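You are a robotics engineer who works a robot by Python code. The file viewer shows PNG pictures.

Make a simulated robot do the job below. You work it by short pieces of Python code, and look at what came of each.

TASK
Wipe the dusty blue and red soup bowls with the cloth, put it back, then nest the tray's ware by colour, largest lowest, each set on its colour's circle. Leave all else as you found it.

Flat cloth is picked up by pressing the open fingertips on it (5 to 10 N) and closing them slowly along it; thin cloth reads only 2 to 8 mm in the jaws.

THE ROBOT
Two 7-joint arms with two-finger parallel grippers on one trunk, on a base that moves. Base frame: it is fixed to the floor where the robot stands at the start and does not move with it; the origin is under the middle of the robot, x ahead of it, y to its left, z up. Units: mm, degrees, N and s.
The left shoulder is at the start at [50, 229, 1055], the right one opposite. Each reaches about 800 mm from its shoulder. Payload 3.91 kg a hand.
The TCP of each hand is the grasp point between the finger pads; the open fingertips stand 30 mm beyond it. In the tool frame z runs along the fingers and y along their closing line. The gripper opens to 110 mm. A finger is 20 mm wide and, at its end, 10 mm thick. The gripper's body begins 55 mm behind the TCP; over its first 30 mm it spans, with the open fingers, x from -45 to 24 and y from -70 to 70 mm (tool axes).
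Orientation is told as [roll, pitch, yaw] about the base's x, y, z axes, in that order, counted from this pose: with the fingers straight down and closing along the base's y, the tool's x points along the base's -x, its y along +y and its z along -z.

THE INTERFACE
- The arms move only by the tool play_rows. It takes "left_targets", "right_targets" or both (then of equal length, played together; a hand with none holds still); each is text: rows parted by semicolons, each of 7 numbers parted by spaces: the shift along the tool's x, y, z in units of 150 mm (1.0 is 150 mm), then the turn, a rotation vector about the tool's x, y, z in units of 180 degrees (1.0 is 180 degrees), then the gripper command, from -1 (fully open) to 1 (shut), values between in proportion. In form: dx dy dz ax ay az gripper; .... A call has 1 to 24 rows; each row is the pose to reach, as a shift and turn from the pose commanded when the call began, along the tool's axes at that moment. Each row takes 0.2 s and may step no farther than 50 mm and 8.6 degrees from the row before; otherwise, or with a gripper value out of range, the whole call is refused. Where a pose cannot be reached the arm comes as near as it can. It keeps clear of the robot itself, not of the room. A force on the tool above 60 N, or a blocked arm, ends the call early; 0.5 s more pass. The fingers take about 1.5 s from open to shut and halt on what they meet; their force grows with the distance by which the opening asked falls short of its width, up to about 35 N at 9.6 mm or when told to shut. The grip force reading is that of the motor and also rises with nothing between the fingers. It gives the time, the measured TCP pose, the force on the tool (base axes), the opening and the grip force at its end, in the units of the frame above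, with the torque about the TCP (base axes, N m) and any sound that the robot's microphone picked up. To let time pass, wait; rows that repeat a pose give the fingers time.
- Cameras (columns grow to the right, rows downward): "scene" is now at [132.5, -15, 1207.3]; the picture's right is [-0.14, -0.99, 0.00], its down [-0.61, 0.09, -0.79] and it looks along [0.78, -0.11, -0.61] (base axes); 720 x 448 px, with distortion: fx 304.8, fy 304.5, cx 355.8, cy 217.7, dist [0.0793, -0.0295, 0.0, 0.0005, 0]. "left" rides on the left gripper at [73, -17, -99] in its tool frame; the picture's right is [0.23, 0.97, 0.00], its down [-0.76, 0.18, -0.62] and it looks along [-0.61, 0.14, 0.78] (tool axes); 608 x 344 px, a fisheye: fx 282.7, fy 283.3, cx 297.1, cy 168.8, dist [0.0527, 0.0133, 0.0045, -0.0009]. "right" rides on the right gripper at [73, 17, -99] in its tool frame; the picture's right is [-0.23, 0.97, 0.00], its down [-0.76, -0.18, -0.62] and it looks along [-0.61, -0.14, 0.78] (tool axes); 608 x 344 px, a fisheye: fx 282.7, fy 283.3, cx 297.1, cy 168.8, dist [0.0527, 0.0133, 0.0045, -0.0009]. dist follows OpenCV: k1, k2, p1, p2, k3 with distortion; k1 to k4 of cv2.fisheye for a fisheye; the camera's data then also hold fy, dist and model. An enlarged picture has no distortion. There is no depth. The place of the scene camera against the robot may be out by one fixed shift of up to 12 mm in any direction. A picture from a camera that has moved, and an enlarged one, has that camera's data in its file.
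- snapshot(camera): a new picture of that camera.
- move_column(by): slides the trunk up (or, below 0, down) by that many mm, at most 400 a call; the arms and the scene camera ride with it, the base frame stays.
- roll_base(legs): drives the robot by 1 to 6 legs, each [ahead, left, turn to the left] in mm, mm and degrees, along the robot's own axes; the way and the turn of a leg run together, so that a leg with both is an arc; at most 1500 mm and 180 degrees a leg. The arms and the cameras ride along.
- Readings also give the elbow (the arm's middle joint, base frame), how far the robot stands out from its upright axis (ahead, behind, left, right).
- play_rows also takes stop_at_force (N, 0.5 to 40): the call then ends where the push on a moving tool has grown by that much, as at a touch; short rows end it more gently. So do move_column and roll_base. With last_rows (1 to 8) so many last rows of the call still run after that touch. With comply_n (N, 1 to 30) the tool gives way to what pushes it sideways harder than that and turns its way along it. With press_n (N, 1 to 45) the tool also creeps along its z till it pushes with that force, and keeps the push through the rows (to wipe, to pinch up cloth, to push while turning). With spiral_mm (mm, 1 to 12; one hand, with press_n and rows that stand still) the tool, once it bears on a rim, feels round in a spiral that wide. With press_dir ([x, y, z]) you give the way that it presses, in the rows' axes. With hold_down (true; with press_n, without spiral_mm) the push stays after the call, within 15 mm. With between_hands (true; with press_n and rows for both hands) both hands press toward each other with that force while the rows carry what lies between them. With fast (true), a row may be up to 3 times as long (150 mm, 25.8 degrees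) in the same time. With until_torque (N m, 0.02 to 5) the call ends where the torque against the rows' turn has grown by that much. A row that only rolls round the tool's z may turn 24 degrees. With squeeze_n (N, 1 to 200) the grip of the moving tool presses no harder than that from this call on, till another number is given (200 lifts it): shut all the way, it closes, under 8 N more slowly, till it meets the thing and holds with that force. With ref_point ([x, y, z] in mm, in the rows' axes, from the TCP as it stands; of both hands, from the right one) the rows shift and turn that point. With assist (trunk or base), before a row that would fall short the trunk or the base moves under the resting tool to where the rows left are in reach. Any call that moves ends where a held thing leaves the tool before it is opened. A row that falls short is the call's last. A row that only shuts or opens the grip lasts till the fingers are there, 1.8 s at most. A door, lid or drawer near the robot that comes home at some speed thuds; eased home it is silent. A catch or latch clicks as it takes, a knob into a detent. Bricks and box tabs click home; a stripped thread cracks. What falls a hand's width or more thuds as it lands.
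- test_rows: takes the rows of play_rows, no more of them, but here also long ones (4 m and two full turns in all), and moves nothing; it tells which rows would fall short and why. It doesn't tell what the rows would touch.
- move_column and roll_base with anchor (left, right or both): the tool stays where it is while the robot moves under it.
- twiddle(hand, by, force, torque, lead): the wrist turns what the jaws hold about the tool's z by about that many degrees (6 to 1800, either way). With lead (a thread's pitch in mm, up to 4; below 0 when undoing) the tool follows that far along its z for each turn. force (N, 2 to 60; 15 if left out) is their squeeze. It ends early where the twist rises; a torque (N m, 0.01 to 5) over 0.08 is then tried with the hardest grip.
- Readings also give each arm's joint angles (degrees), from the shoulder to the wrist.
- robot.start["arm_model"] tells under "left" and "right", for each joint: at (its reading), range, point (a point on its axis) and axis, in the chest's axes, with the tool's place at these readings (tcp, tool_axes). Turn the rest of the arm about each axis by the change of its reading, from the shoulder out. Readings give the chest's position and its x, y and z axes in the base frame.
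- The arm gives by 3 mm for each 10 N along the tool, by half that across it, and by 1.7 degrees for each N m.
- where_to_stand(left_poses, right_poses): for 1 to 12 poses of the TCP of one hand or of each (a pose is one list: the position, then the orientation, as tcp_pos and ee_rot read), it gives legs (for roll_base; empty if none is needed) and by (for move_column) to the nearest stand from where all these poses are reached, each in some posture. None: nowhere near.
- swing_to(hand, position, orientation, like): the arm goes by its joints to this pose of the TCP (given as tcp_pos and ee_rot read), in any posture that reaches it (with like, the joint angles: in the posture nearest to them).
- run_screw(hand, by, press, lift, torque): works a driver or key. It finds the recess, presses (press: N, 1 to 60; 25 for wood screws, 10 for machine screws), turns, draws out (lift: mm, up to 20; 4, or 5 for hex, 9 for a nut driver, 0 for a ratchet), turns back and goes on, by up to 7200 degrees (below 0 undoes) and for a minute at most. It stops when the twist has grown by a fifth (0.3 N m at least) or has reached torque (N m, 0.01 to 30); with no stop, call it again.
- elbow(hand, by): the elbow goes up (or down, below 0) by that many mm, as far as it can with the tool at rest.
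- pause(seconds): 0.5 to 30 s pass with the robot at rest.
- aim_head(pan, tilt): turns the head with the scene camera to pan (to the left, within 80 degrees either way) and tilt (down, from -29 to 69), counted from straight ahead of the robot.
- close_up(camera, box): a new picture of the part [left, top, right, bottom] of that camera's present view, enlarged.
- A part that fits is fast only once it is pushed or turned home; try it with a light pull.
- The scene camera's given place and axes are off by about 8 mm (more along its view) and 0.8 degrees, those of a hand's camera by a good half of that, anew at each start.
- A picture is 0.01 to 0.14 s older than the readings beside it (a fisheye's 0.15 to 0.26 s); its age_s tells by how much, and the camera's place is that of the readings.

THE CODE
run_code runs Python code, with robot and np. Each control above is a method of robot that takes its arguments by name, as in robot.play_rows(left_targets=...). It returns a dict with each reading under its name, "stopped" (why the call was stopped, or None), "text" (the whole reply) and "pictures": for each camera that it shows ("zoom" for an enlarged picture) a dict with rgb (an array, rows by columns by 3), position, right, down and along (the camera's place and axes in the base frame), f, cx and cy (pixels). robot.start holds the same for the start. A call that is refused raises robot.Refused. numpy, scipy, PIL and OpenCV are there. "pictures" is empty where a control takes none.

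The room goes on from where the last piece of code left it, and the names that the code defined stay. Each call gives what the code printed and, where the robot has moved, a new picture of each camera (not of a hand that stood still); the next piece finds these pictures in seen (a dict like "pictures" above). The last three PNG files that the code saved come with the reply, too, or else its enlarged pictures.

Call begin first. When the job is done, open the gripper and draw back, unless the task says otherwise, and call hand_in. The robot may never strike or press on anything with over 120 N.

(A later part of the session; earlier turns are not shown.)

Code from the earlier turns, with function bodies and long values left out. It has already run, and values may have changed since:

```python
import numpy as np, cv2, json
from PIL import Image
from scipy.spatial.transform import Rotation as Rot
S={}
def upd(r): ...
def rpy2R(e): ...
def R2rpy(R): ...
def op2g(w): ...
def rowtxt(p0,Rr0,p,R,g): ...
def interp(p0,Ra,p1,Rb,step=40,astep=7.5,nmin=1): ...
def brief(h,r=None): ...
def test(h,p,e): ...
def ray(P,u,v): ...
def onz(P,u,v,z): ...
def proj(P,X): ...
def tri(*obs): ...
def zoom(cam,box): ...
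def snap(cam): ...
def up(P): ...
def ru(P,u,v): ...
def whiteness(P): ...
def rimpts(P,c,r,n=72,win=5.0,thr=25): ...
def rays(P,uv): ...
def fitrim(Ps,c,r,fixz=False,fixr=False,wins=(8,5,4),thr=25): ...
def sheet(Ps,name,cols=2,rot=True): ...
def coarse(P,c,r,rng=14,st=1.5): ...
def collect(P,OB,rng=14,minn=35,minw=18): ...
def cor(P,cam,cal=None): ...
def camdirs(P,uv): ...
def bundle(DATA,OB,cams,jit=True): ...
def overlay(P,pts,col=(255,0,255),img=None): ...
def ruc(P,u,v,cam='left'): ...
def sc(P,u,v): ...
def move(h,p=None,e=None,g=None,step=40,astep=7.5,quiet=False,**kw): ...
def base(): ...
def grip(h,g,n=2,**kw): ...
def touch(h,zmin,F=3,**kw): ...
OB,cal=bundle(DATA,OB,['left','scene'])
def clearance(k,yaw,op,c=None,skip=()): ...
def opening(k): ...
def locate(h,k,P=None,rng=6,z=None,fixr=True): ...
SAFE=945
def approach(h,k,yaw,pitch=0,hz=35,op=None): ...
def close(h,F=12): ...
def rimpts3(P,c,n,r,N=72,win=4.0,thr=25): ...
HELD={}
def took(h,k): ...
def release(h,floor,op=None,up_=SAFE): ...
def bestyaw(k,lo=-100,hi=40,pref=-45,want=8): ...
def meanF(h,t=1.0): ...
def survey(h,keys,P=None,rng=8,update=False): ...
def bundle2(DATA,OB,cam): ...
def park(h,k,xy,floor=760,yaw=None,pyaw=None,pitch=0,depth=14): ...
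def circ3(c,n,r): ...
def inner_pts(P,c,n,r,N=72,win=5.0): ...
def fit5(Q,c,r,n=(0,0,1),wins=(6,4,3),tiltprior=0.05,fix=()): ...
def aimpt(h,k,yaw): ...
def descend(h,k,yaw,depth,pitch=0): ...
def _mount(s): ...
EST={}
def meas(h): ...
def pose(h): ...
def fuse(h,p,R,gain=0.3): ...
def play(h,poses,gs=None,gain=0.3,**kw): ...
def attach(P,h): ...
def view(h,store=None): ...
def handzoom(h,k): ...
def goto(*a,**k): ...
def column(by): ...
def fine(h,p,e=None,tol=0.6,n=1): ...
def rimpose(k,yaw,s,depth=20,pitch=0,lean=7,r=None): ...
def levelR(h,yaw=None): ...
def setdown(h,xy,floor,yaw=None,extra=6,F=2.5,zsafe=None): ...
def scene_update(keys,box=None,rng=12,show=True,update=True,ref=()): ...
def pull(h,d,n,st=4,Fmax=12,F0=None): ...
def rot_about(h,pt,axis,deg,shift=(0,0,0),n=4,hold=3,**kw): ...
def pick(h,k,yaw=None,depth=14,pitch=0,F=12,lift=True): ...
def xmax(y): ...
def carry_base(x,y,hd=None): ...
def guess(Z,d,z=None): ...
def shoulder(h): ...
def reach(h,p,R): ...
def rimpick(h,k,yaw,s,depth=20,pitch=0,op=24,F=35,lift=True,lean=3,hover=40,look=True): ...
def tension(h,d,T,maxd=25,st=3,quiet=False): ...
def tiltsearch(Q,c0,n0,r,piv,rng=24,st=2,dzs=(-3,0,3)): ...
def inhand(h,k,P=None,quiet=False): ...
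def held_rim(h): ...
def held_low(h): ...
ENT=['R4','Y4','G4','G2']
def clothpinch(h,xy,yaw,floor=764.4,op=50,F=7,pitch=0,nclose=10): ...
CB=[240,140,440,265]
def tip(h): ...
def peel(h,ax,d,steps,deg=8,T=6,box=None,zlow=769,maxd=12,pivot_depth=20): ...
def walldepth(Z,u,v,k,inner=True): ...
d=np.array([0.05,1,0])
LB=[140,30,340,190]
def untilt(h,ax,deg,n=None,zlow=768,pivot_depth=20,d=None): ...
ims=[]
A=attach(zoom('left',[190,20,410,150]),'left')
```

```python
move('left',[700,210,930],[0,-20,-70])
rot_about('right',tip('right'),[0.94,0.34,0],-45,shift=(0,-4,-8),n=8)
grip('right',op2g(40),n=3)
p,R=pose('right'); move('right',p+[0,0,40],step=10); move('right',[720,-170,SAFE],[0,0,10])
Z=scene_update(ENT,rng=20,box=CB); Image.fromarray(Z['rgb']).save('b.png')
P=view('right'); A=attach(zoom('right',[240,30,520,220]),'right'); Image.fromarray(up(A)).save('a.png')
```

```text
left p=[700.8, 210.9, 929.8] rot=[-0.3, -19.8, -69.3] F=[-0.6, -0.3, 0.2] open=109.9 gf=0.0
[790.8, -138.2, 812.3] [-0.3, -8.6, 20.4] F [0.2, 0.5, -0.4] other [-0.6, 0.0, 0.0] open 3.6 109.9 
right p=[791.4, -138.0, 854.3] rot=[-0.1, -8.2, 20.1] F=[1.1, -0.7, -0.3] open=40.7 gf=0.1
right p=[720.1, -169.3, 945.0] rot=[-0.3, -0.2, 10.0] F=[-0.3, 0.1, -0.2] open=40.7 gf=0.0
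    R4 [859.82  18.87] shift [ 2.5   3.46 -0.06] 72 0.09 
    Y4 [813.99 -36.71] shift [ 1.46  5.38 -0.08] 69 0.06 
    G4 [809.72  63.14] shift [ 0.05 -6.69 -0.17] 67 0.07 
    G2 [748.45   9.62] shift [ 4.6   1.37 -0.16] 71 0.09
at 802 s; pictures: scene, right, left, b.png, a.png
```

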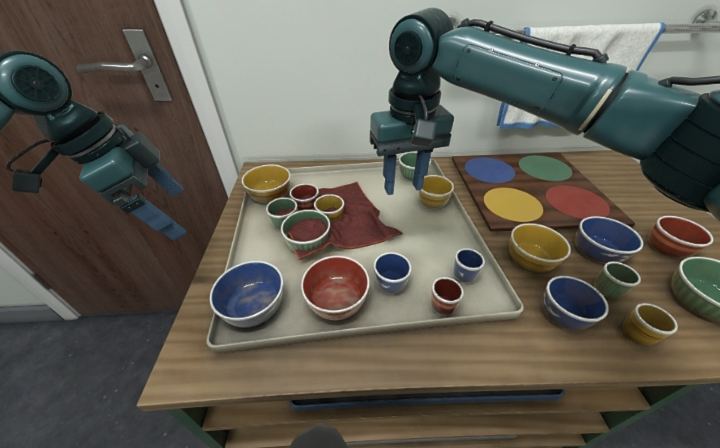

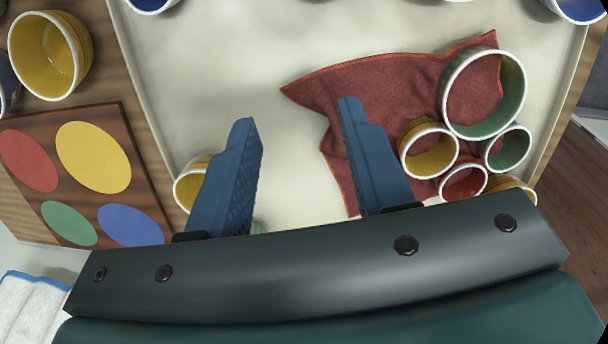

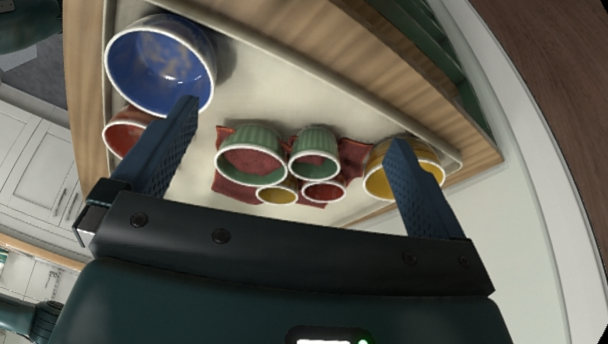

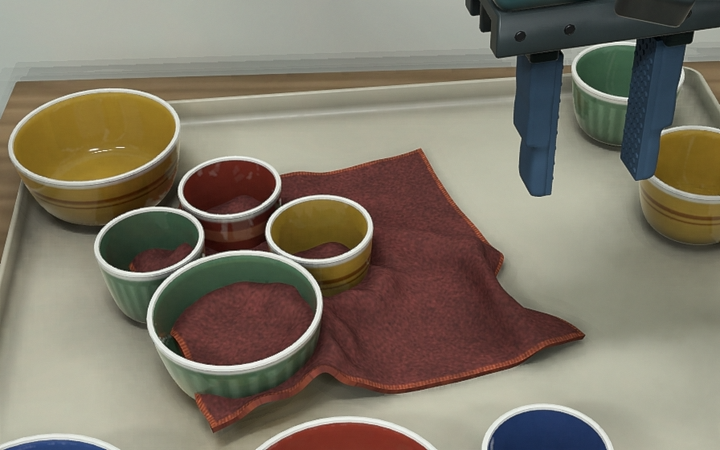

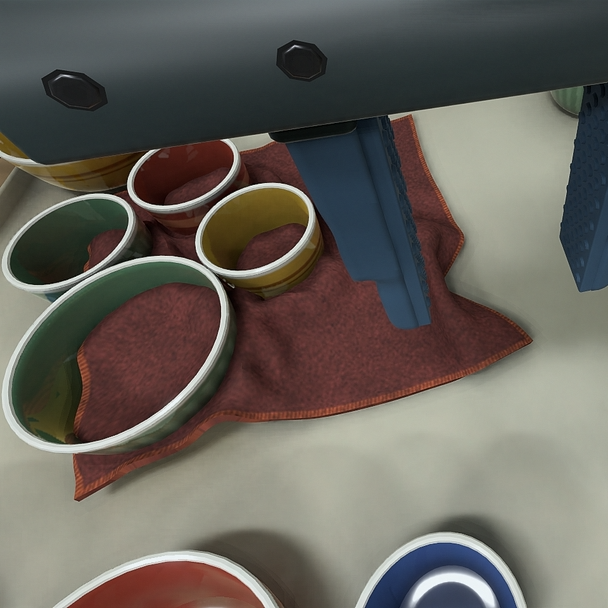

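```python
clothpinch('right',(742,-88),10,op=44)
p,R=pose('right'); move('right',p+[0,0,15],step=6)
rot_about('right',tip('right'),[0.985,0.17,0],40,shift=(0,0,12),n=8)
Z=scene_update(['G2'],rng=12,box=CB)
print(clearance('G2',-90,110))
assert pick('left','G2',yaw=-90,depth=10,pitch=-20,F=200,lift=False)
Image.fromarray(zoom('scene',CB)['rgb']).save('b.png')
```

```text
right p=[742.6, -87.6, 798.8] rot=[0.3, 0.1, 10.1] F=[1.6, -0.4, 1.4] open=43.3 gf=0.1 STOPPED: stopped in row 10 (right hand): the force on the tool changed by as much as was asked; the commanded pose now lies on the row's line, as far along as the tool got
right p=[742.1, -88.1, 797.0] rot=[0.1, -0.2, 9.8] F=[0.1, -0.6, 7.7] open=3.6 gf=34.6
right p=[742.6, -87.8, 809.4] rot=[0.2, -0.1, 9.9] F=[0.2, -0.4, 0.5] open=3.7 gf=35.0
[745.8, -106.6, 814.4] [40.1, 0.1, 9.9] F [-0.6, 0.4, 0.1] other [-1.3, 0.3, -0.1] open 3.7 109.9 
    G2 [746.4    0.95] shift [-2.05 -8.68 -0.17] 72 0.10 
-5.109371432651677
G2 seen [746.82   2.1  818.    46.56] N 62 e 0.18 shift [0.42 1.16 0.03]
left p=[749.6, 9.9, 840.6] rot=[-0.2, -19.9, -89.6] F=[-0.8, 1.7, 0.7] open=109.9 gf=0.4 STOPPED: stopped in row 5 (left hand): the force on the tool changed by as much as was asked; the commanded pose now lies on the row's line, as far along as the tool got
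Traceback (most recent call last):
  File "code88", line 7, in <module>
    assert pick('left','G2',yaw=-90,depth=10,pitch=-20,F=200,lift=False)
           ~~~~^^^^^^^^^^^^^^^^^^^^^^^^^^^^^^^^^^^^^^^^^^^^^^^^^^^^^^^^^
  File "code55", line 5, in pick
    assert approach(h,k,yaw,pitch); assert descend(h,k,yaw,depth,pitch)
                                           ~~~~~~~^^^^^^^^^^^^^^^^^^^^^
AssertionError
at 826 s; pictures: scene, right, left, 1001_zoom.png
```

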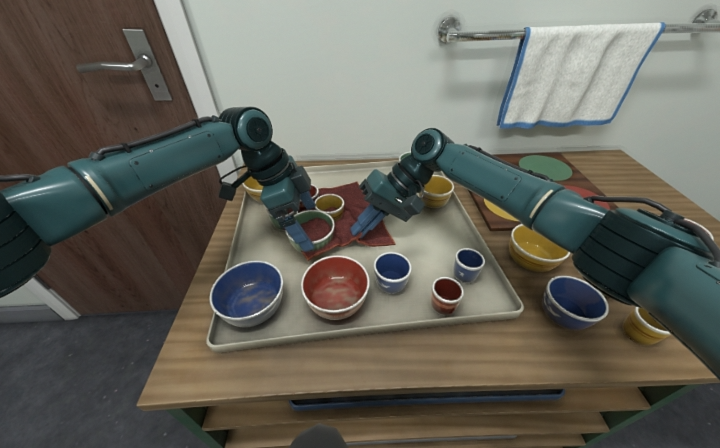

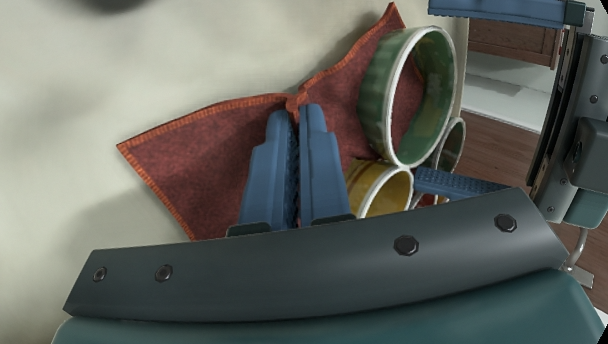

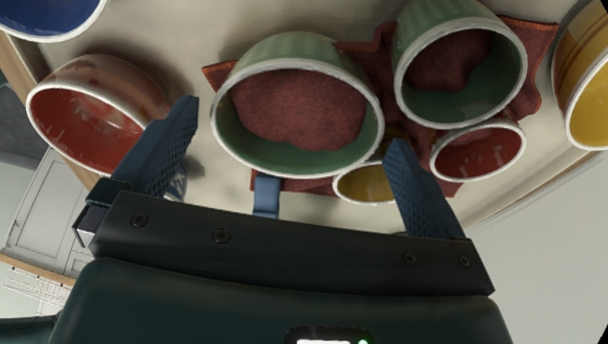

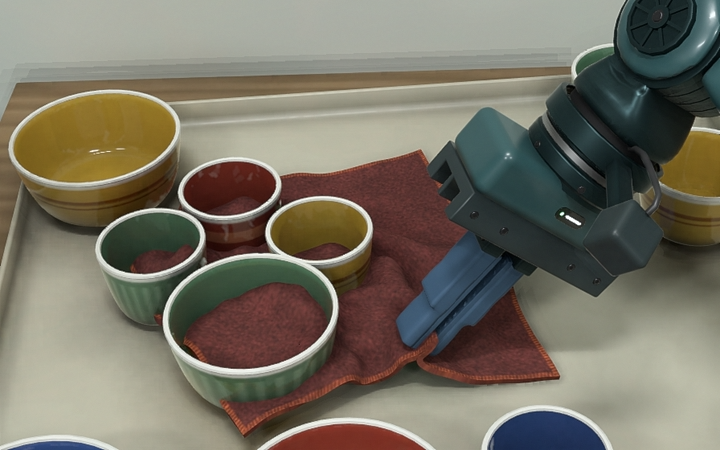

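```python
p,R=pose('left'); move('left',p+[0,0,30],step=10)
P=view('left'); survey('left',ENT,P,update=True)
print([(y,round(clearance('G2',y,110),1)) for y in range(-90,-65,3)])
yw=max(range(-90,-65,1),key=lambda y:clearance('G2',y,110)); print(yw)
assert descend('left','G2',yw,10,-20)
close('left',200); took('left','G2')
Image.fromarray(zoom('scene',CB)['rgb']).save('b.png')
```

```text
left p=[746.4, 10.7, 871.3] rot=[-0.3, -19.9, -89.7] F=[-0.2, 0.2, -0.4] open=109.9 gf=0.1
    R4 shift [3.71 1.28 0.06] 66 0.21 
    Y4 shift [ 3.76  1.42 -0.06] 57 0.11 
    G4 shift [ 3.41  0.8  -0.02] 38 0.07 
    G2 shift [ 2.71  0.36 -0.14] 71 0.14 
[(-90, np.float64(-5.0)), (-87, np.float64(-1.5)), (-84, np.float64(1.9)), (-81, np.float64(5.1)), (-78, np.float64(5.2)), (-75, np.float64(2.0)), (-72, np.float64(-1.0)), (-69, np.float64(-3.8)), (-66, np.float64(-6.3))]
-79
left p=[747.2, 9.4, 834.7] rot=[0.1, -20.2, -79.0] F=[-0.5, 0.3, 0.1] open=95.1 gf=34.6
at 831 s; pictures: scene, left, b.png
```

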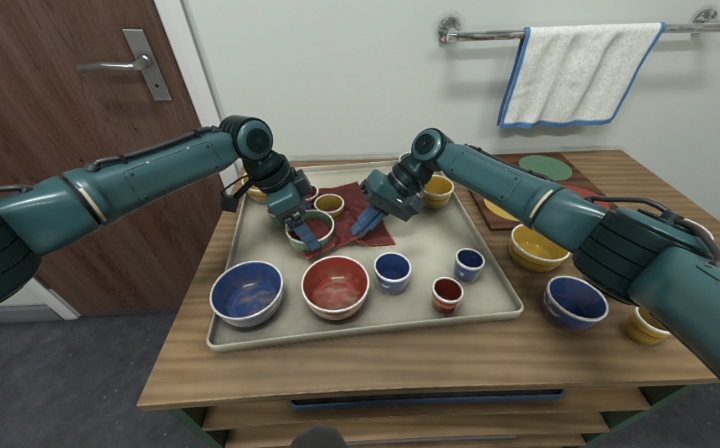

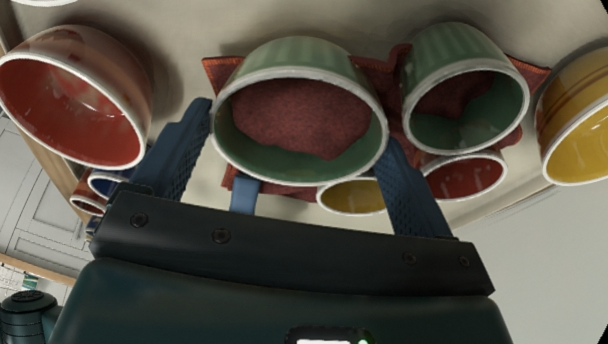

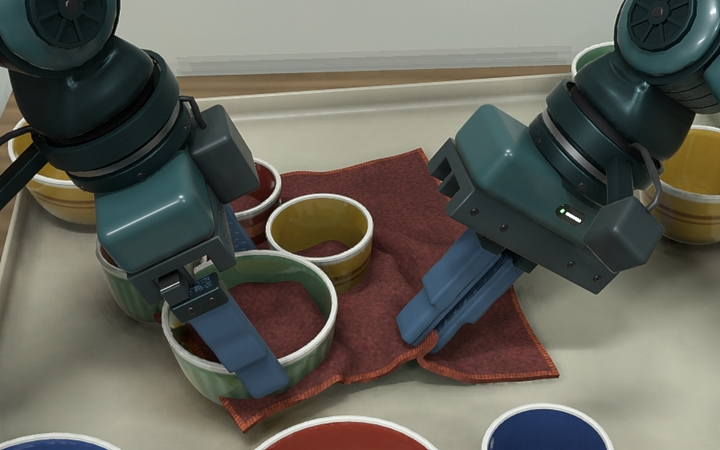

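```python
LOOSE={'left':25,'right':25}
tension('left',[0,0,-1],25,maxd=16)
def lift_to(h,target,st=5,Fmax=14,verbose=True):
    o='right' if h=='left' else 'left'
    while True:
        v=np.array(target,float)-tip(h); L=np.linalg.norm(v)
        if L<1: return True
        p,R=pose(h); F=np.linalg.norm(S[h+'_force']); s=min(L,st if F<5 else 3); q=p+v/L*s
        r=play(h,interp(p,R,q,R,step=2.5)+[(q,R)]*3,gain=0); F=np.array(S[h+'_force'])
        if verbose: print((tip(h)).round(0),'F',F,'other',S[o+'_force'],S[h+'_opening'],S[o+'_opening'],r['stopped'] or '')
        if r['stopped'] or np.linalg.norm(F)>Fmax: return False
LB=[180,30,420,200]; ims=[]
lift_to('right',[740,-66,835],st=10,Fmax=14); ims.append(zoom('left',LB))
lift_to('right',[738,-58,865],st=6,Fmax=14); ims.append(zoom('left',LB))
sheet(ims,'a.png'); Image.fromarray(zoom('scene',CB)['rgb']).save('b.png')
```

```text
moved 18 [748.4, 7.9, 833.0] F [-5.2, 4.8, 26.1]
[742. -83. 802.] F [0.5 0.3 1. ] other [-4.2, 4.2, 27.2] 3.7 95.1 
[741. -79. 811.] F [ 1.3 -0.8 -0.2] other [-4.0, 4.0, 26.4] 3.7 95.1 
[741. -74. 820.] F [ 0.8 -0.5  0. ] other [-3.3, 3.9, 25.2] 3.7 95.1 
[740. -69. 829.] F [ 0.8 -0.6  0.3] other [-2.7, 3.4, 25.3] 3.7 95.1 
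[740. -66. 835.] F [ 0.5  0.9 -1.6] other [-2.5, 3.7, 25.7] 3.7 95.1 
[740. -64. 841.] F [ 0.3  0.9 -3.1] other [-3.6, 2.9, 24.7] 3.7 95.1 
[739. -63. 847.] F [ 1.3  1.1 -4.1] other [-2.0, 2.4, 25.7] 3.7 95.1 
[739. -61. 852.] F [ 0.7  0.7 -6.8] other [-4.2, 2.9, 24.9] 3.6 95.1 
[739. -61. 855.] F [ 2.5  0.9 -7.4] other [-2.7, 1.7, 27.0] 3.6 95.1 
[738. -60. 858.] F [ 3.   1.8 -9.7] other [-3.0, 3.0, 26.5] 3.6 95.1 
[738. -59. 861.] F [  1.6   1.3 -10.3] other [-4.0, 2.5, 26.4] 3.6 95.1 
[738. -58. 864.] F [  1.3   1.  -13.3] other [-4.3, 2.9, 26.0] 3.6 95.1 
[738. -58. 865.] F [  2.    2.  -14.7] other [-3.5, 3.1, 26.4] 3.6 95.1
at 854 s; pictures: scene, right, a.png, b.png
```

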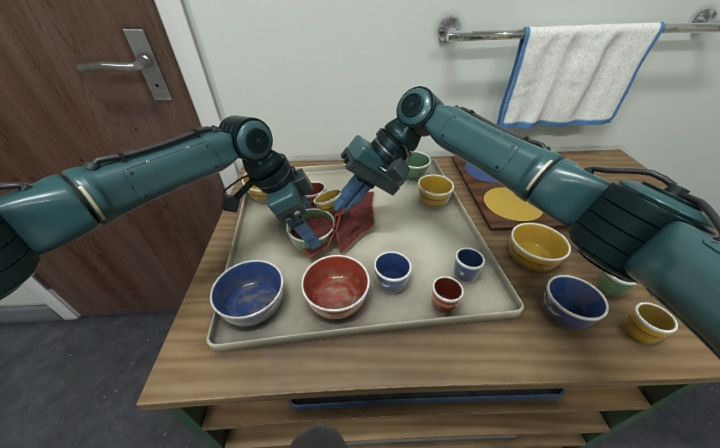

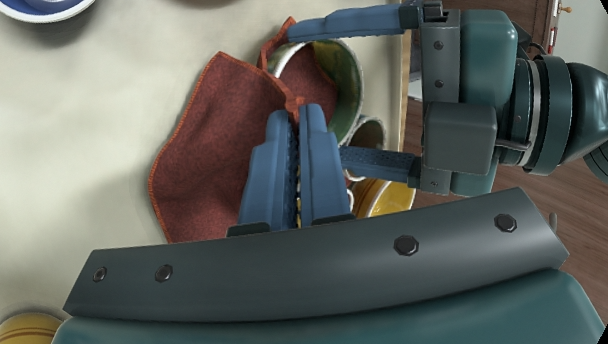

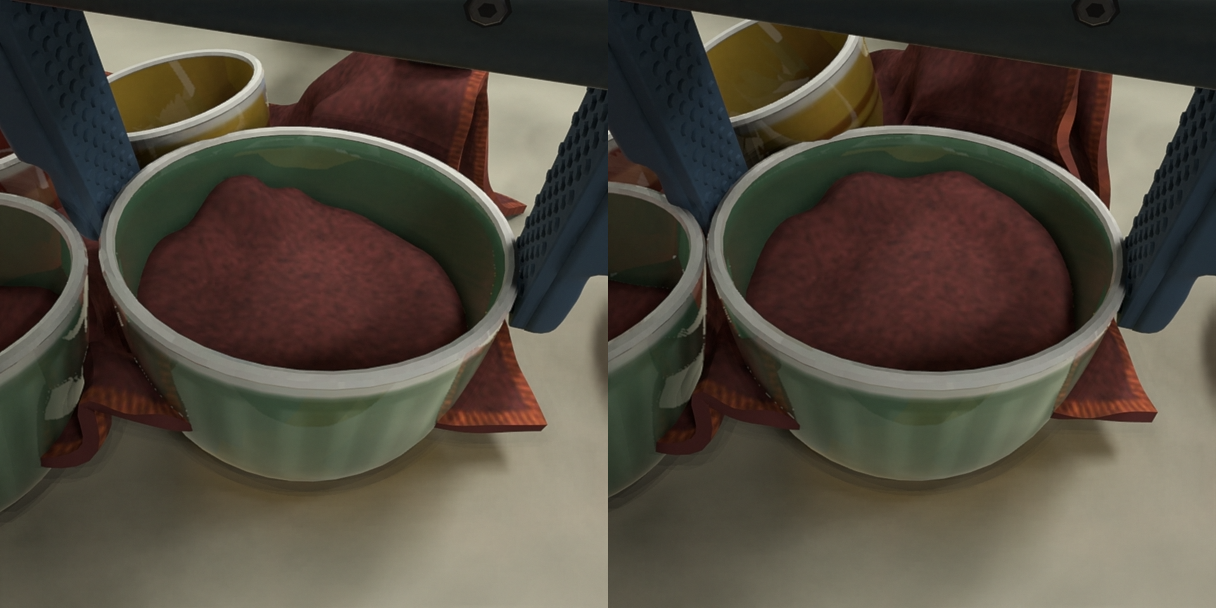

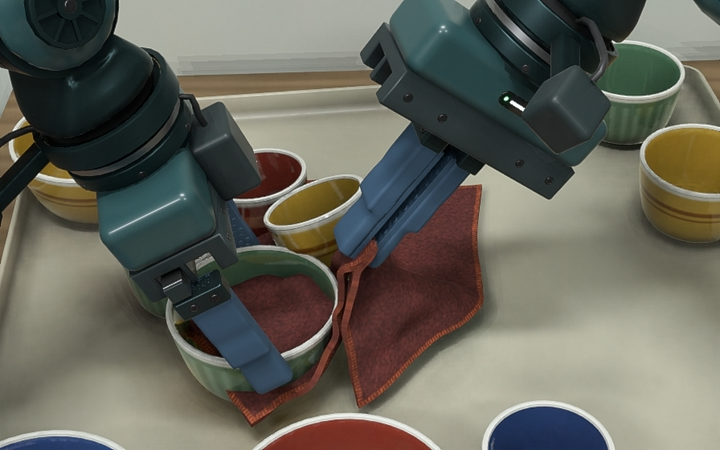

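```python
tension('left',[0,0,-1],33,maxd=8)
ims=[]
lift_to('right',[712,-50,862],st=8,Fmax=20); ims.append(zoom('left',LB))
lift_to('right',[710,-48,890],st=4,Fmax=21); ims.append(zoom('left',LB))
sheet(ims,'a.png'); Image.fromarray(zoom('scene',[265,195,385,275])['rgb']).save('b.png')
```

```text
moved 8 [750.0, 8.0, 829.7] F [-2.6, 1.7, 33.2]
[735. -57. 865.] F [  3.7   2.  -13.4] other [-5.0, 0.2, 32.4] 3.6 94.8 
[732. -56. 864.] F [  4.5   0.9 -12.8] other [-4.1, 1.0, 33.3] 3.6 94.8 
[729. -55. 864.] F [  5.9   0.5 -12.9] other [-4.1, 1.5, 31.8] 3.6 94.8 
[727. -54. 864.] F [  7.6   0.9 -12.7] other [-5.3, 2.7, 32.2] 3.6 94.8 
[724. -54. 863.] F [  8.    0.2 -12. ] other [-6.4, 2.4, 31.7] 3.6 94.8 
[721. -53. 863.] F [  9.5  -0.1 -12.6] other [-6.9, 2.6, 31.9] 3.6 94.8 
[718. -52. 863.] F [ 10.8   0.3 -12.9] other [-8.2, 2.1, 32.4] 3.6 95.1 
[715. -51. 862.] F [ 11.7  -0.2 -12.7] other [-10.8, 2.6, 33.6] 3.6 94.6 
[712. -50. 862.] F [ 13.4  -0.5 -12. ] other [-11.1, 3.3, 33.5] 3.6 94.6 
[712. -50. 865.] F [ 13.5  -0.1 -14.6] other [-14.0, 3.1, 33.5] 3.6 94.6 
[712. -50. 868.] F [ 12.6   0.3 -13.8] other [-14.9, 2.9, 33.7] 3.6 94.5 
[712. -49. 871.] F [ 11.1  -0.1 -12.5] other [-13.3, 2.7, 31.5] 3.6 94.2 
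[711. -49. 874.] F [ 11.5  -0.4 -13.4] other [-13.7, 5.0, 31.4] 3.6 94.1 
[711. -49. 877.] F [ 12.3   0.8 -15.1] other [-14.5, 4.5, 34.0] 3.6 94.2 
[711. -49. 880.] F [ 13.6   1.4 -15.6] other [-15.6, 5.8, 33.6] 3.6 94.2 
[711. -49. 883.] F [ 13.3   1.1 -15.4] other [-16.9, 5.2, 35.1] 3.6 94.2 
[710. -48. 886.] F [ 13.7   1.9 -17.3] other [-16.1, 6.6, 35.3] 3.6 94.2
at 876 s; pictures: scene, right, left, a.png, b.png
```

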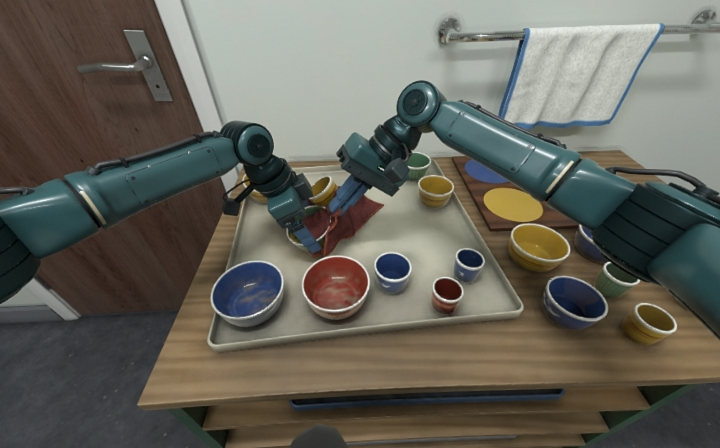

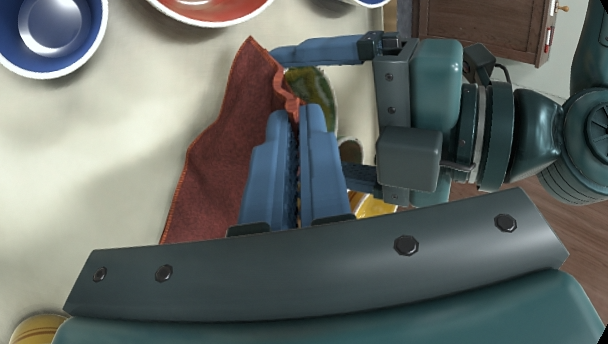

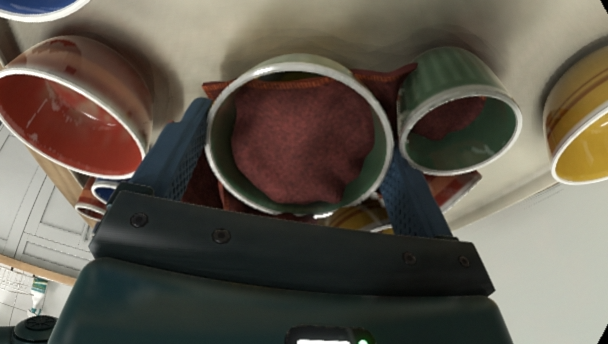

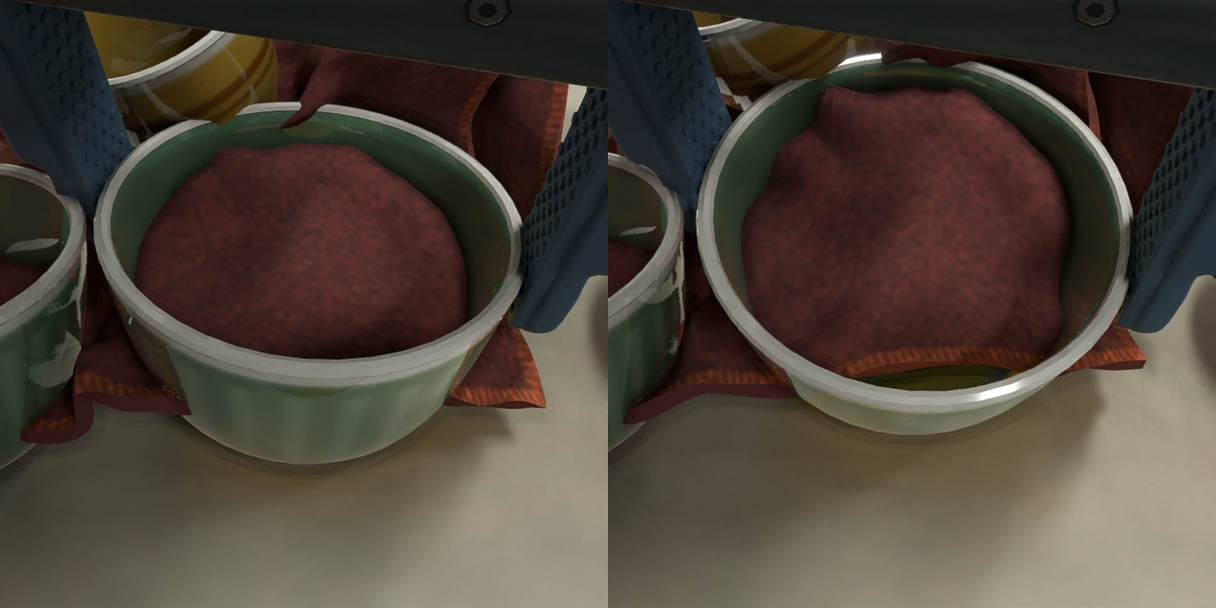

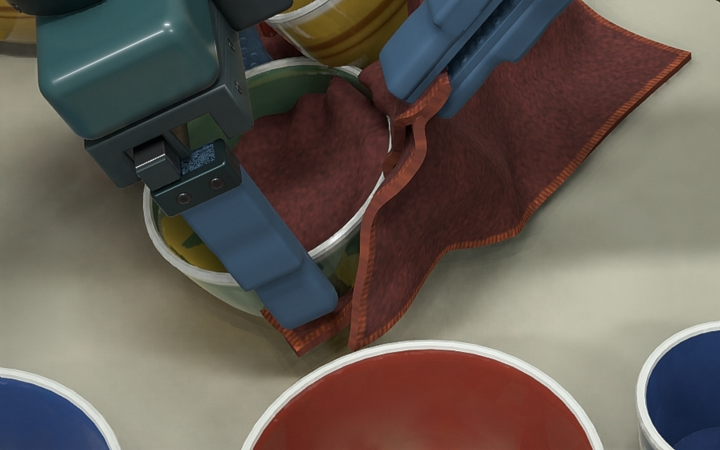

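```python
lift_to('right',[735,-62,845],st=8,Fmax=40,verbose=False); brief('right'); brief('left')
lift_to('right',[742,-88,795],st=10,Fmax=40,verbose=False); brief('left')
for i in range(6):
    if S['left_force'][2]<4: break
    pull('left',[0,0,1],1,st=5,Fmax=50)
LOOSE={'left':4.5,'right':4.5}; EST.clear()
release('left',764.4,op=110,up_=920)
move('left',[680,200,SAFE],[0,-10,-30])
# slide the bunch a little to the right, away from the big yellow bowl
rot_about('right',tip('right'),[0.985,0.17,0],-40,shift=(0,0,-5),n=8)
p,R=pose('right'); r=move('right',p+[-8,-65,0],step=5)
grip('right',op2g(44),n=3); p,R=pose('right'); move('right',p+[0,0,50],step=10); move('right',[650,-300,SAFE],[0,0,10])
Image.fromarray(zoom('scene',CB)['rgb']).save('b.png')
```

```text
right p=[737.8, -81.0, 865.1] rot=[40.2, 0.1, 9.9] F=[0.2, 0.2, 0.1] open=3.4 gf=34.9
left p=[749.5, 3.9, 826.4] rot=[1.0, -21.4, -79.5] F=[-0.5, -6.5, 26.1] open=94.2 gf=33.2
left p=[750.4, 3.2, 822.8] rot=[0.7, -21.2, -79.4] F=[1.5, -6.7, 21.5] open=94.2 gf=33.5
0 [748.1, 6.9, 821.4] F [ 0.6 -4.8 11.6] other [-0.7, 1.3, -0.1] open 94.3 3.4 
0 [748.4, 6.4, 822.6] F [-0.6 -2.3  4.2] other [-0.5, -0.7, -0.1] open 94.2 3.4 
0 [748.6, 8.7, 824.2] F [-0.5 -0.2  0. ] other [0.3, 0.0, -0.1] open 94.2 3.4 
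G2 now [749.13   3.71 818.    46.37] 70 0.12
left p=[678.0, 200.8, 945.2] rot=[0.1, -10.0, -29.9] F=[0.5, -0.3, -1.0] open=109.8 gf=0.0
[741.7, -88.8, 817.5] [0.4, 0.0, 9.7] F [0.5, 1.4, 1.3] other [-0.2, 0.3, -0.1] open 3.4 109.8 
right p=[733.9, -153.5, 820.0] rot=[0.3, 0.0, 9.8] F=[0.3, 0.9, -1.1] open=3.4 gf=34.9
right p=[732.2, -152.5, 868.5] rot=[-0.1, 0.2, 9.8] F=[-0.2, -0.5, 0.8] open=43.8 gf=0.0
right p=[649.6, -299.8, 944.7] rot=[-0.1, 0.1, 9.8] F=[-0.1, 0.0, -0.4] open=43.8 gf=0.1
at 920 s; pictures: scene, right, left, b.png
```

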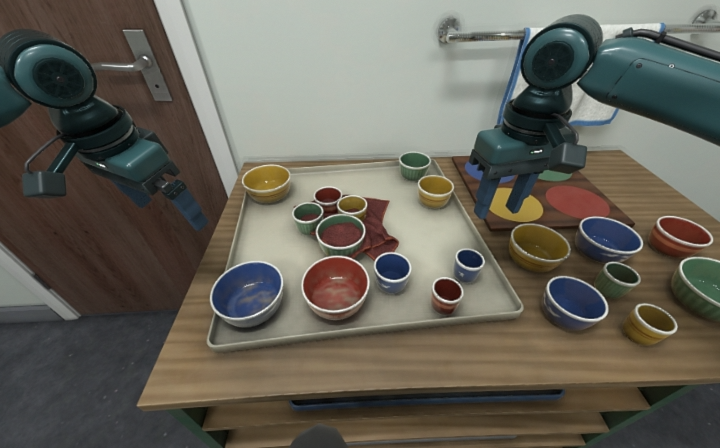

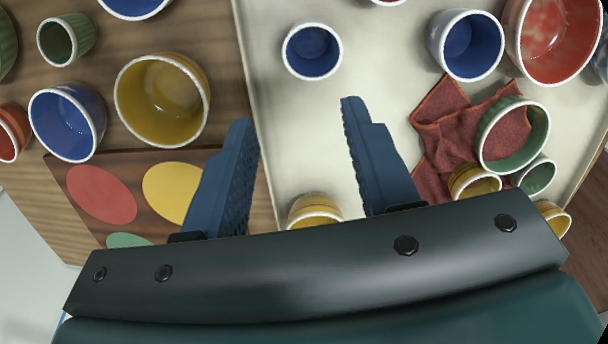

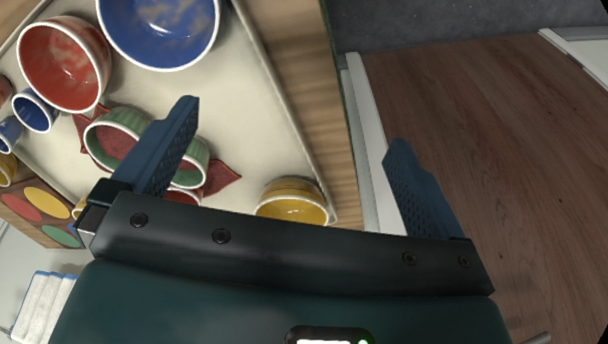

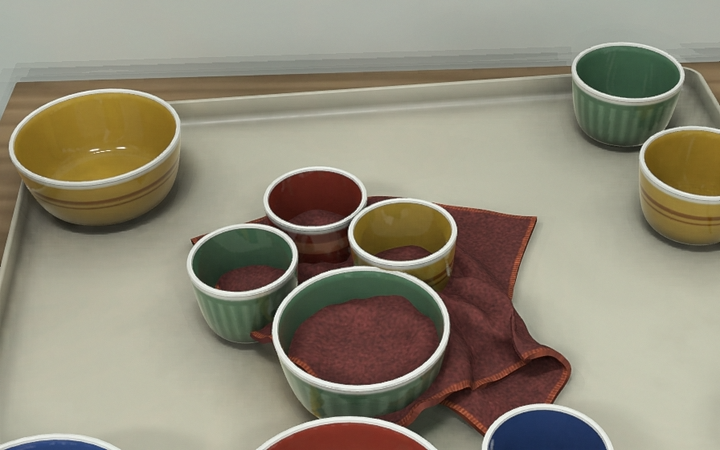

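```python
Z=zoom('scene',CB); guess(Z,{'R4':(315,199),'Y4':(403,232),'G4':(243,261),'G2':(361,328)}); Z=scene_update(ENT,rng=8,box=CB)
move('left',[830,70,905],[0,-15,-35]); P=view('left'); A=attach(zoom('left',[170,0,430,200]),'left')
Q=cor(A,'left'); im=A['rgb'].copy()
for x in range(800,921,20):
    for y in range(-40,101,20):
        u,v=proj(Q,[x,y,768])[0]; cv2.circle(im,(int(u),int(v)),2 if (x%100 and y%100) else 4,(0,255,255),-1)
Image.fromarray(im[::-1,::-1]).save('a.png')
```

```text
R4 [844.83 -34.11] shift [2.36 0.14 0.07] 71 0.06 
    Y4 [808.27 -85.7 ] shift [ 1.58  0.48 -0.01] 72 0.26 
    G4 [789.73   8.  ] shift [ 2.37  0.9  -0.1 ] 72 0.12 
    G2 [729.99 -58.63] shift [ 2.57  0.15 -0.27] 71 0.07 
left p=[829.5, 71.2, 906.7] rot=[-0.1, -15.0, -34.9] F=[-0.3, 0.2, 0.4] open=109.8 gf=0.0
at 922 s; pictures: scene, left, a.png
```

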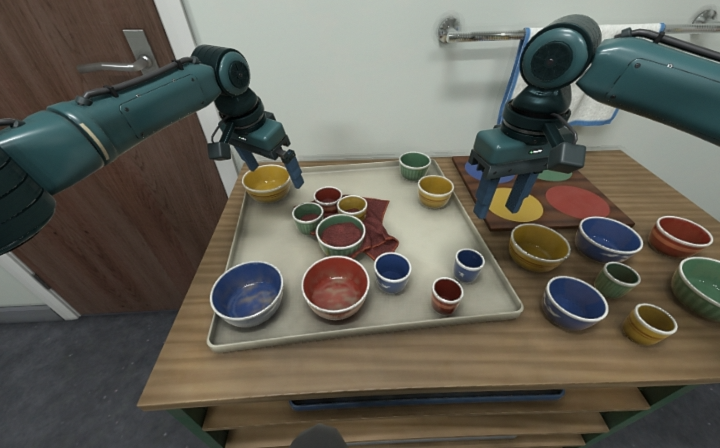

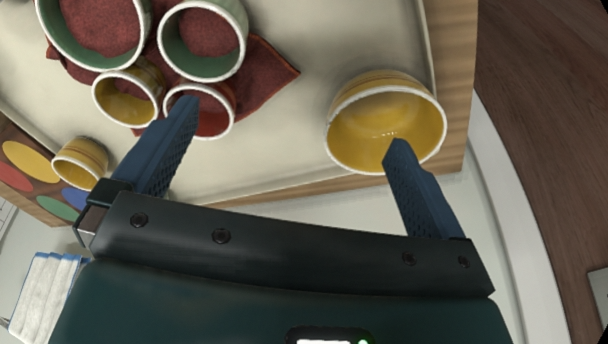

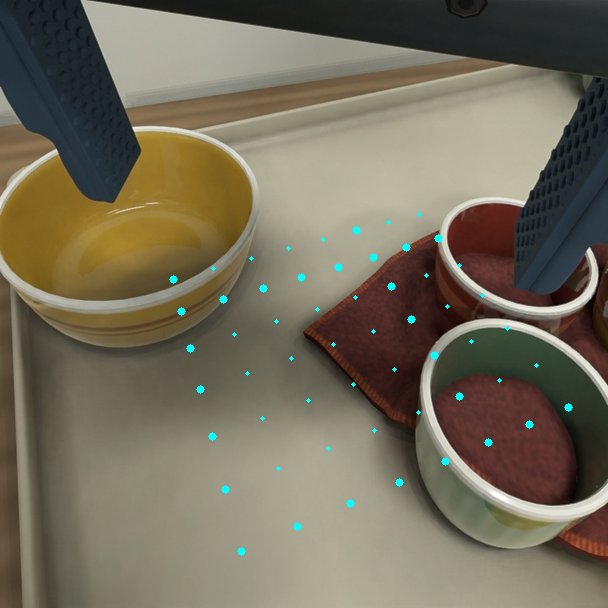

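```python
move('left',[620,200,SAFE+30],[0,0,20]); move('right',[520,-380,SAFE+30],[0,0,0])
column(120); goto(165,-50,-40); upd(robot.aim_head(pan=38,tilt=45))
print(reach('left',[858,22,795],[0,0,70])); move('left',[760,-20,1000],[0,0,30])
test('left',[858,22,820],[0,0,70])
move('left',[858,24,900],[0,0,70],g=op2g(36)); grip('left',op2g(36)); P=view('left'); survey('left',['R4','G4'],P,update=True)
A=attach(zoom('left',[170,0,430,200]),'left'); R=rpy2R([0,0,70])
im=overlay(cor(A,'left'),[np.array([858,24,768])+R@np.array([x,y,0]) for x in (-10,0,10) for y in (-28,-18,18,28)],(0,255,255)); Image.fromarray(im[::-1,::-1]).save('a.png')
```

```text
left p=[618.6, 200.4, 972.7] rot=[0.0, 0.0, 20.0] F=[0.1, -0.4, 0.1] open=109.8 gf=0.1
right p=[521.0, -383.0, 974.6] rot=[-0.1, -0.4, 0.1] F=[-0.2, 0.4, -0.3] open=43.8 gf=0.1
base [165.8, -53.9, -39.9] None
559.7539563068161
left p=[760.0, -19.5, 999.9] rot=[0.1, -0.3, 30.1] F=[-1.1, 0.0, -0.3] open=109.8 gf=0.0
every row is in reach
left p=[858.2, 23.0, 900.4] rot=[0.3, 0.0, 69.9] F=[0.1, 0.8, -0.3] open=36.5 gf=0.0
    R4 shift [1.2  0.95 0.04] 40 0.02 
    G4 shift [0.88 1.17 0.24] 72 0.06
at 936 s; pictures: scene, right, left, a.png
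```

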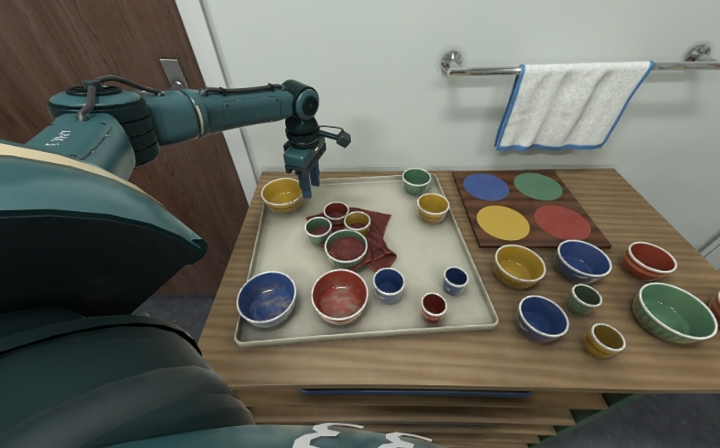

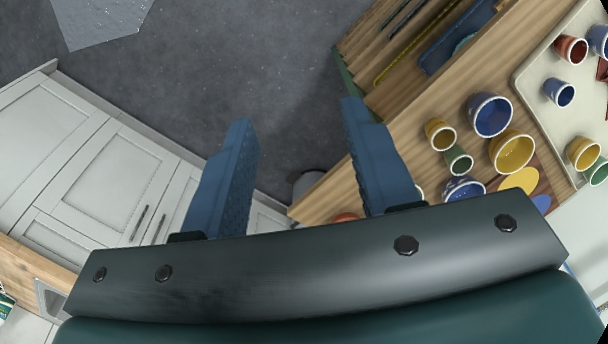

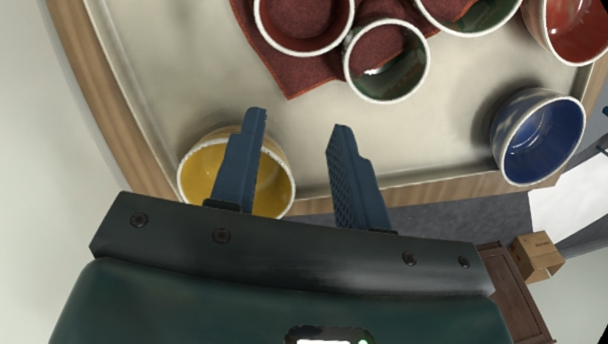

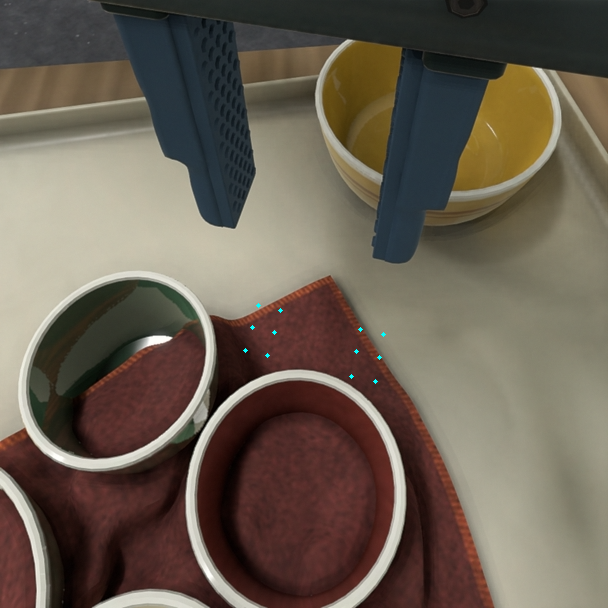

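```python
clothpinch('left',(857,23),70,op=38)
assert S['left_opening']>2
ims=[]; CB=[260,120,460,300]
for q in ([850,12,850],[835,-5,900]):
    r=move('left',q,step=6); ims.append(zoom('scene',CB)); assert not r['stopped']
sheet(ims,'a.png',rot=False)
```

```text
left p=[858.1, 24.0, 796.6] rot=[0.2, 0.0, 70.0] F=[0.6, -1.1, 1.9] open=37.7 gf=0.0 STOPPED: stopped in row 10 (left hand): the force on the tool changed by as much as was asked; the commanded pose now lies on the row's line, as far along as the tool got
left p=[856.9, 22.2, 798.2] rot=[-0.7, 0.2, 70.1] F=[0.0, 0.0, 7.2] open=4.5 gf=8.3
left p=[851.2, 11.2, 845.3] rot=[-0.5, 0.0, 70.1] F=[0.1, 0.5, -1.3] open=3.9 gf=7.9
left p=[833.3, -5.0, 901.2] rot=[-0.4, 0.0, 70.1] F=[-0.6, -0.5, -1.9] open=4.0 gf=8.2
at 954 s; pictures: scene, left, a.png
```

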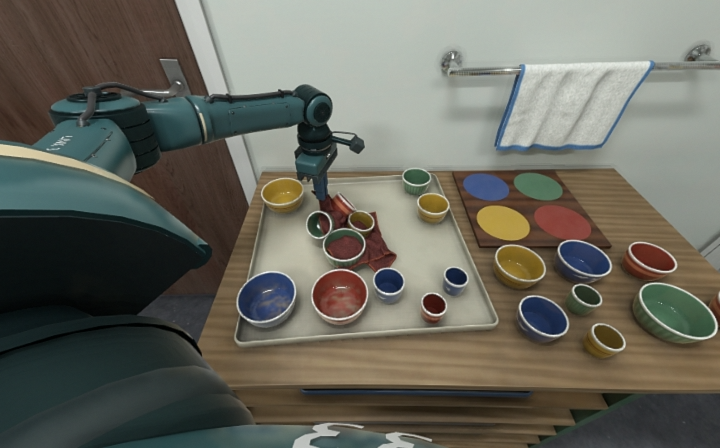

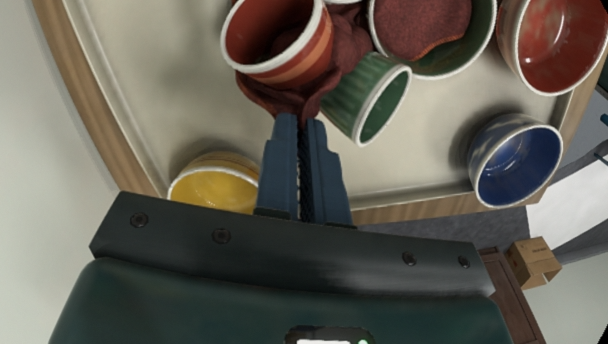

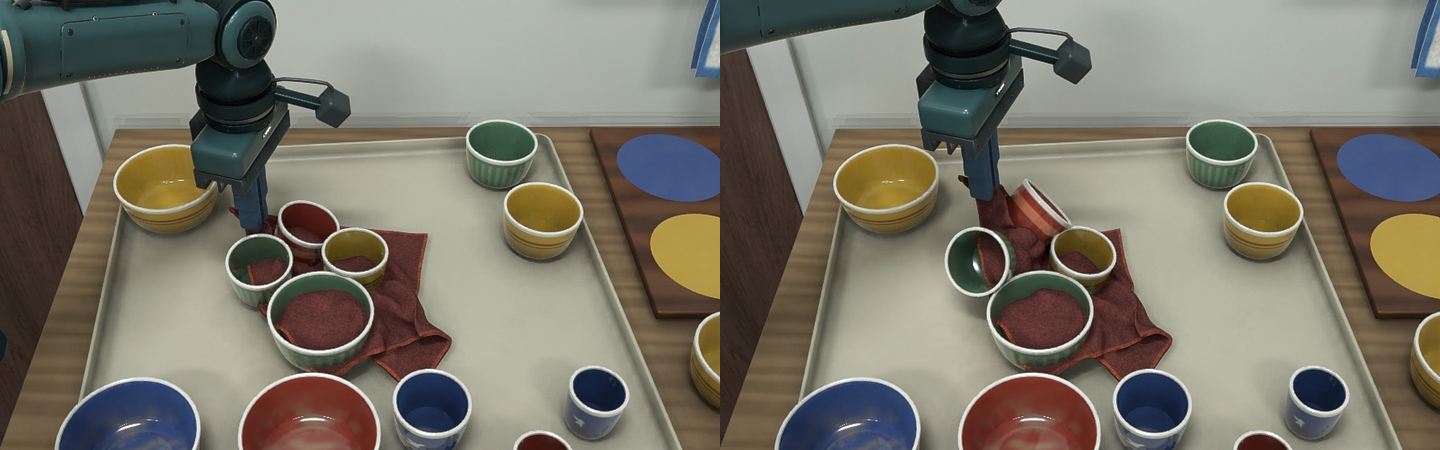

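```python
r=grip('left',1.0,n=4,squeeze_n=60); brief('left',r); print(r['text'][-400:])
Image.fromarray(up(zoom('left',[230,60,370,170]))).save('a.png')
```

```text
left p=[834.1, -4.5, 900.6] rot=[-0.4, 0.0, 70.1] F=[-0.3, -0.7, -1.9] open=4.0 gf=7.7
right_elbow: [-72.6, -539.5, 1219.0]
left joints allow a turn about the tool's z of: [290.0, -50.0]
trunk travel left (down, up): [-431.0, 72.0]
robot x, y, heading: [165.8, -53.9, -39.9]
stands out: [546.0, 295.0, 561.0, 593.0]
chest position: [165.3, -52.9, 1210.9]
chest axes: [[0.7688, -0.6395, -0.0001], [0.6395, 0.7688, -0.0001], [0.0002, 0.0, 1.0]]
head pan, tilt: [37.9, 45.0]
stops so far: 1
at 955 s; pictures: scene, a.png
```

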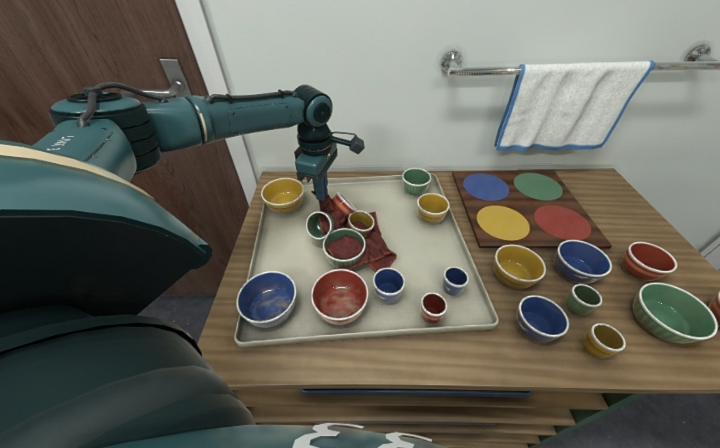

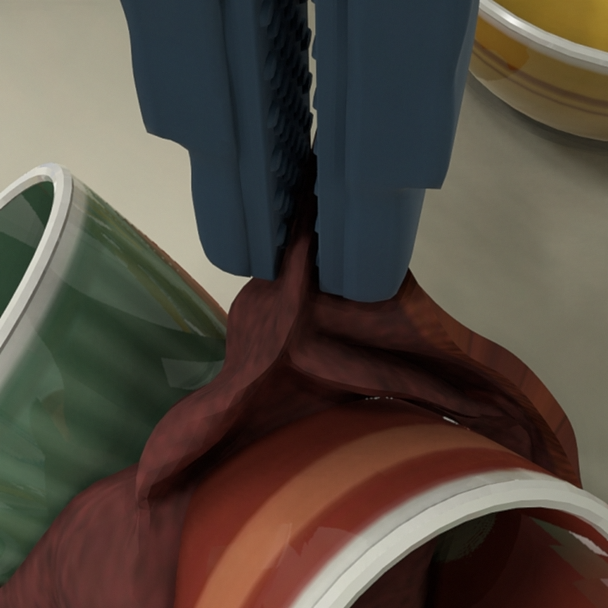

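```python
move('left',[850,12,850],step=6); move('left',[857,23,800],step=6)
p,R=pose('left'); r=play('left',[(p,R)]*2,[op2g(9)]*2); brief('left')
r=play('left',[(p,R)]*3,[1.0]*3,squeeze_n=200); brief('left',r)
Image.fromarray(zoom('scene',CB)['rgb']).save('a.png')
```

```text
left p=[850.0, 12.0, 850.2] rot=[-0.4, 0.1, 70.1] F=[-0.9, -0.1, 0.0] open=3.9 gf=7.3
left p=[856.9, 23.9, 799.7] rot=[-0.4, 0.1, 70.1] F=[0.6, -1.0, 1.2] open=3.9 gf=7.5
left p=[855.5, 25.0, 799.6] rot=[-0.4, 0.4, 70.1] F=[-1.0, -0.3, 1.3] open=8.5 gf=0.0
left p=[857.7, 23.8, 800.4] rot=[-0.2, -0.2, 70.1] F=[0.6, 0.6, 0.1] open=3.6 gf=23.7
at 961 s; pictures: scene, left, a.png
```

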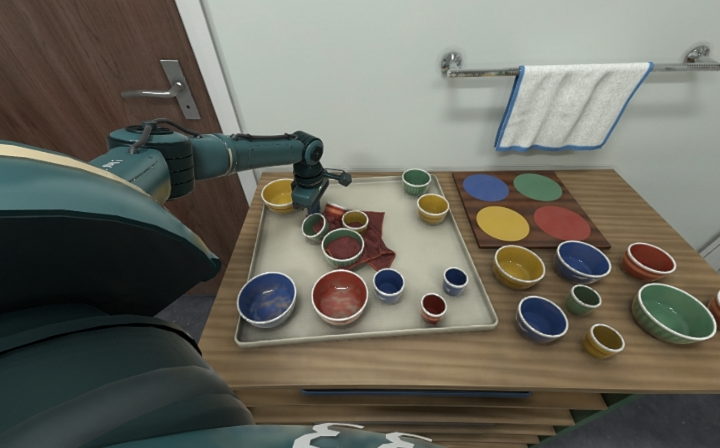

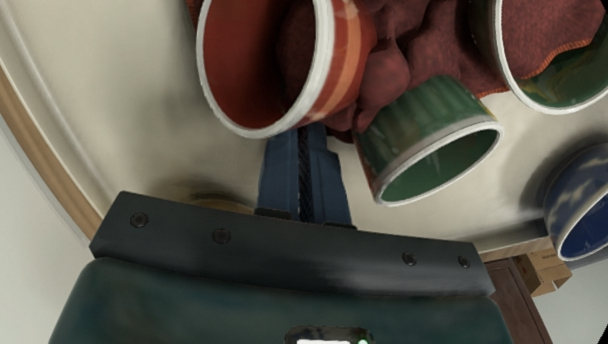

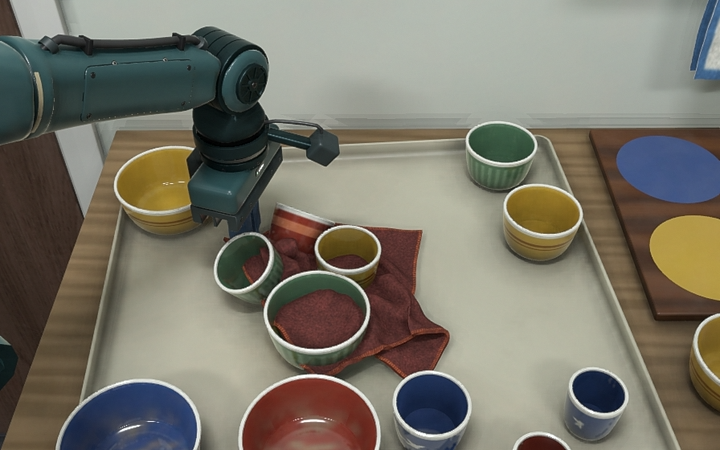

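```python
ims=[]; CB=[255,90,465,300]
for q in ([835,-5,900],[810,-25,950],[795,-30,1000],[790,-25,1045]):
    r=move('left',q,step=6); ims.append(zoom('scene',CB)); assert not r['stopped'] and S['left_opening']>2
sheet(ims,'a.png',rot=False)
```

```text
left p=[835.7, -4.6, 899.0] rot=[-0.3, -0.4, 70.2] F=[-1.4, 0.2, -2.3] open=3.6 gf=24.0
left p=[811.0, -25.2, 950.7] rot=[-0.3, -0.4, 70.2] F=[-0.2, 0.0, -4.7] open=3.6 gf=23.5
left p=[794.2, -31.5, 998.3] rot=[-0.3, -0.4, 70.2] F=[0.4, 0.3, -4.8] open=3.6 gf=23.4
left p=[789.7, -24.4, 1045.5] rot=[-0.2, -0.4, 70.2] F=[0.3, -0.2, -4.3] open=3.6 gf=23.0
at 973 s; pictures: scene, left, a.png
```

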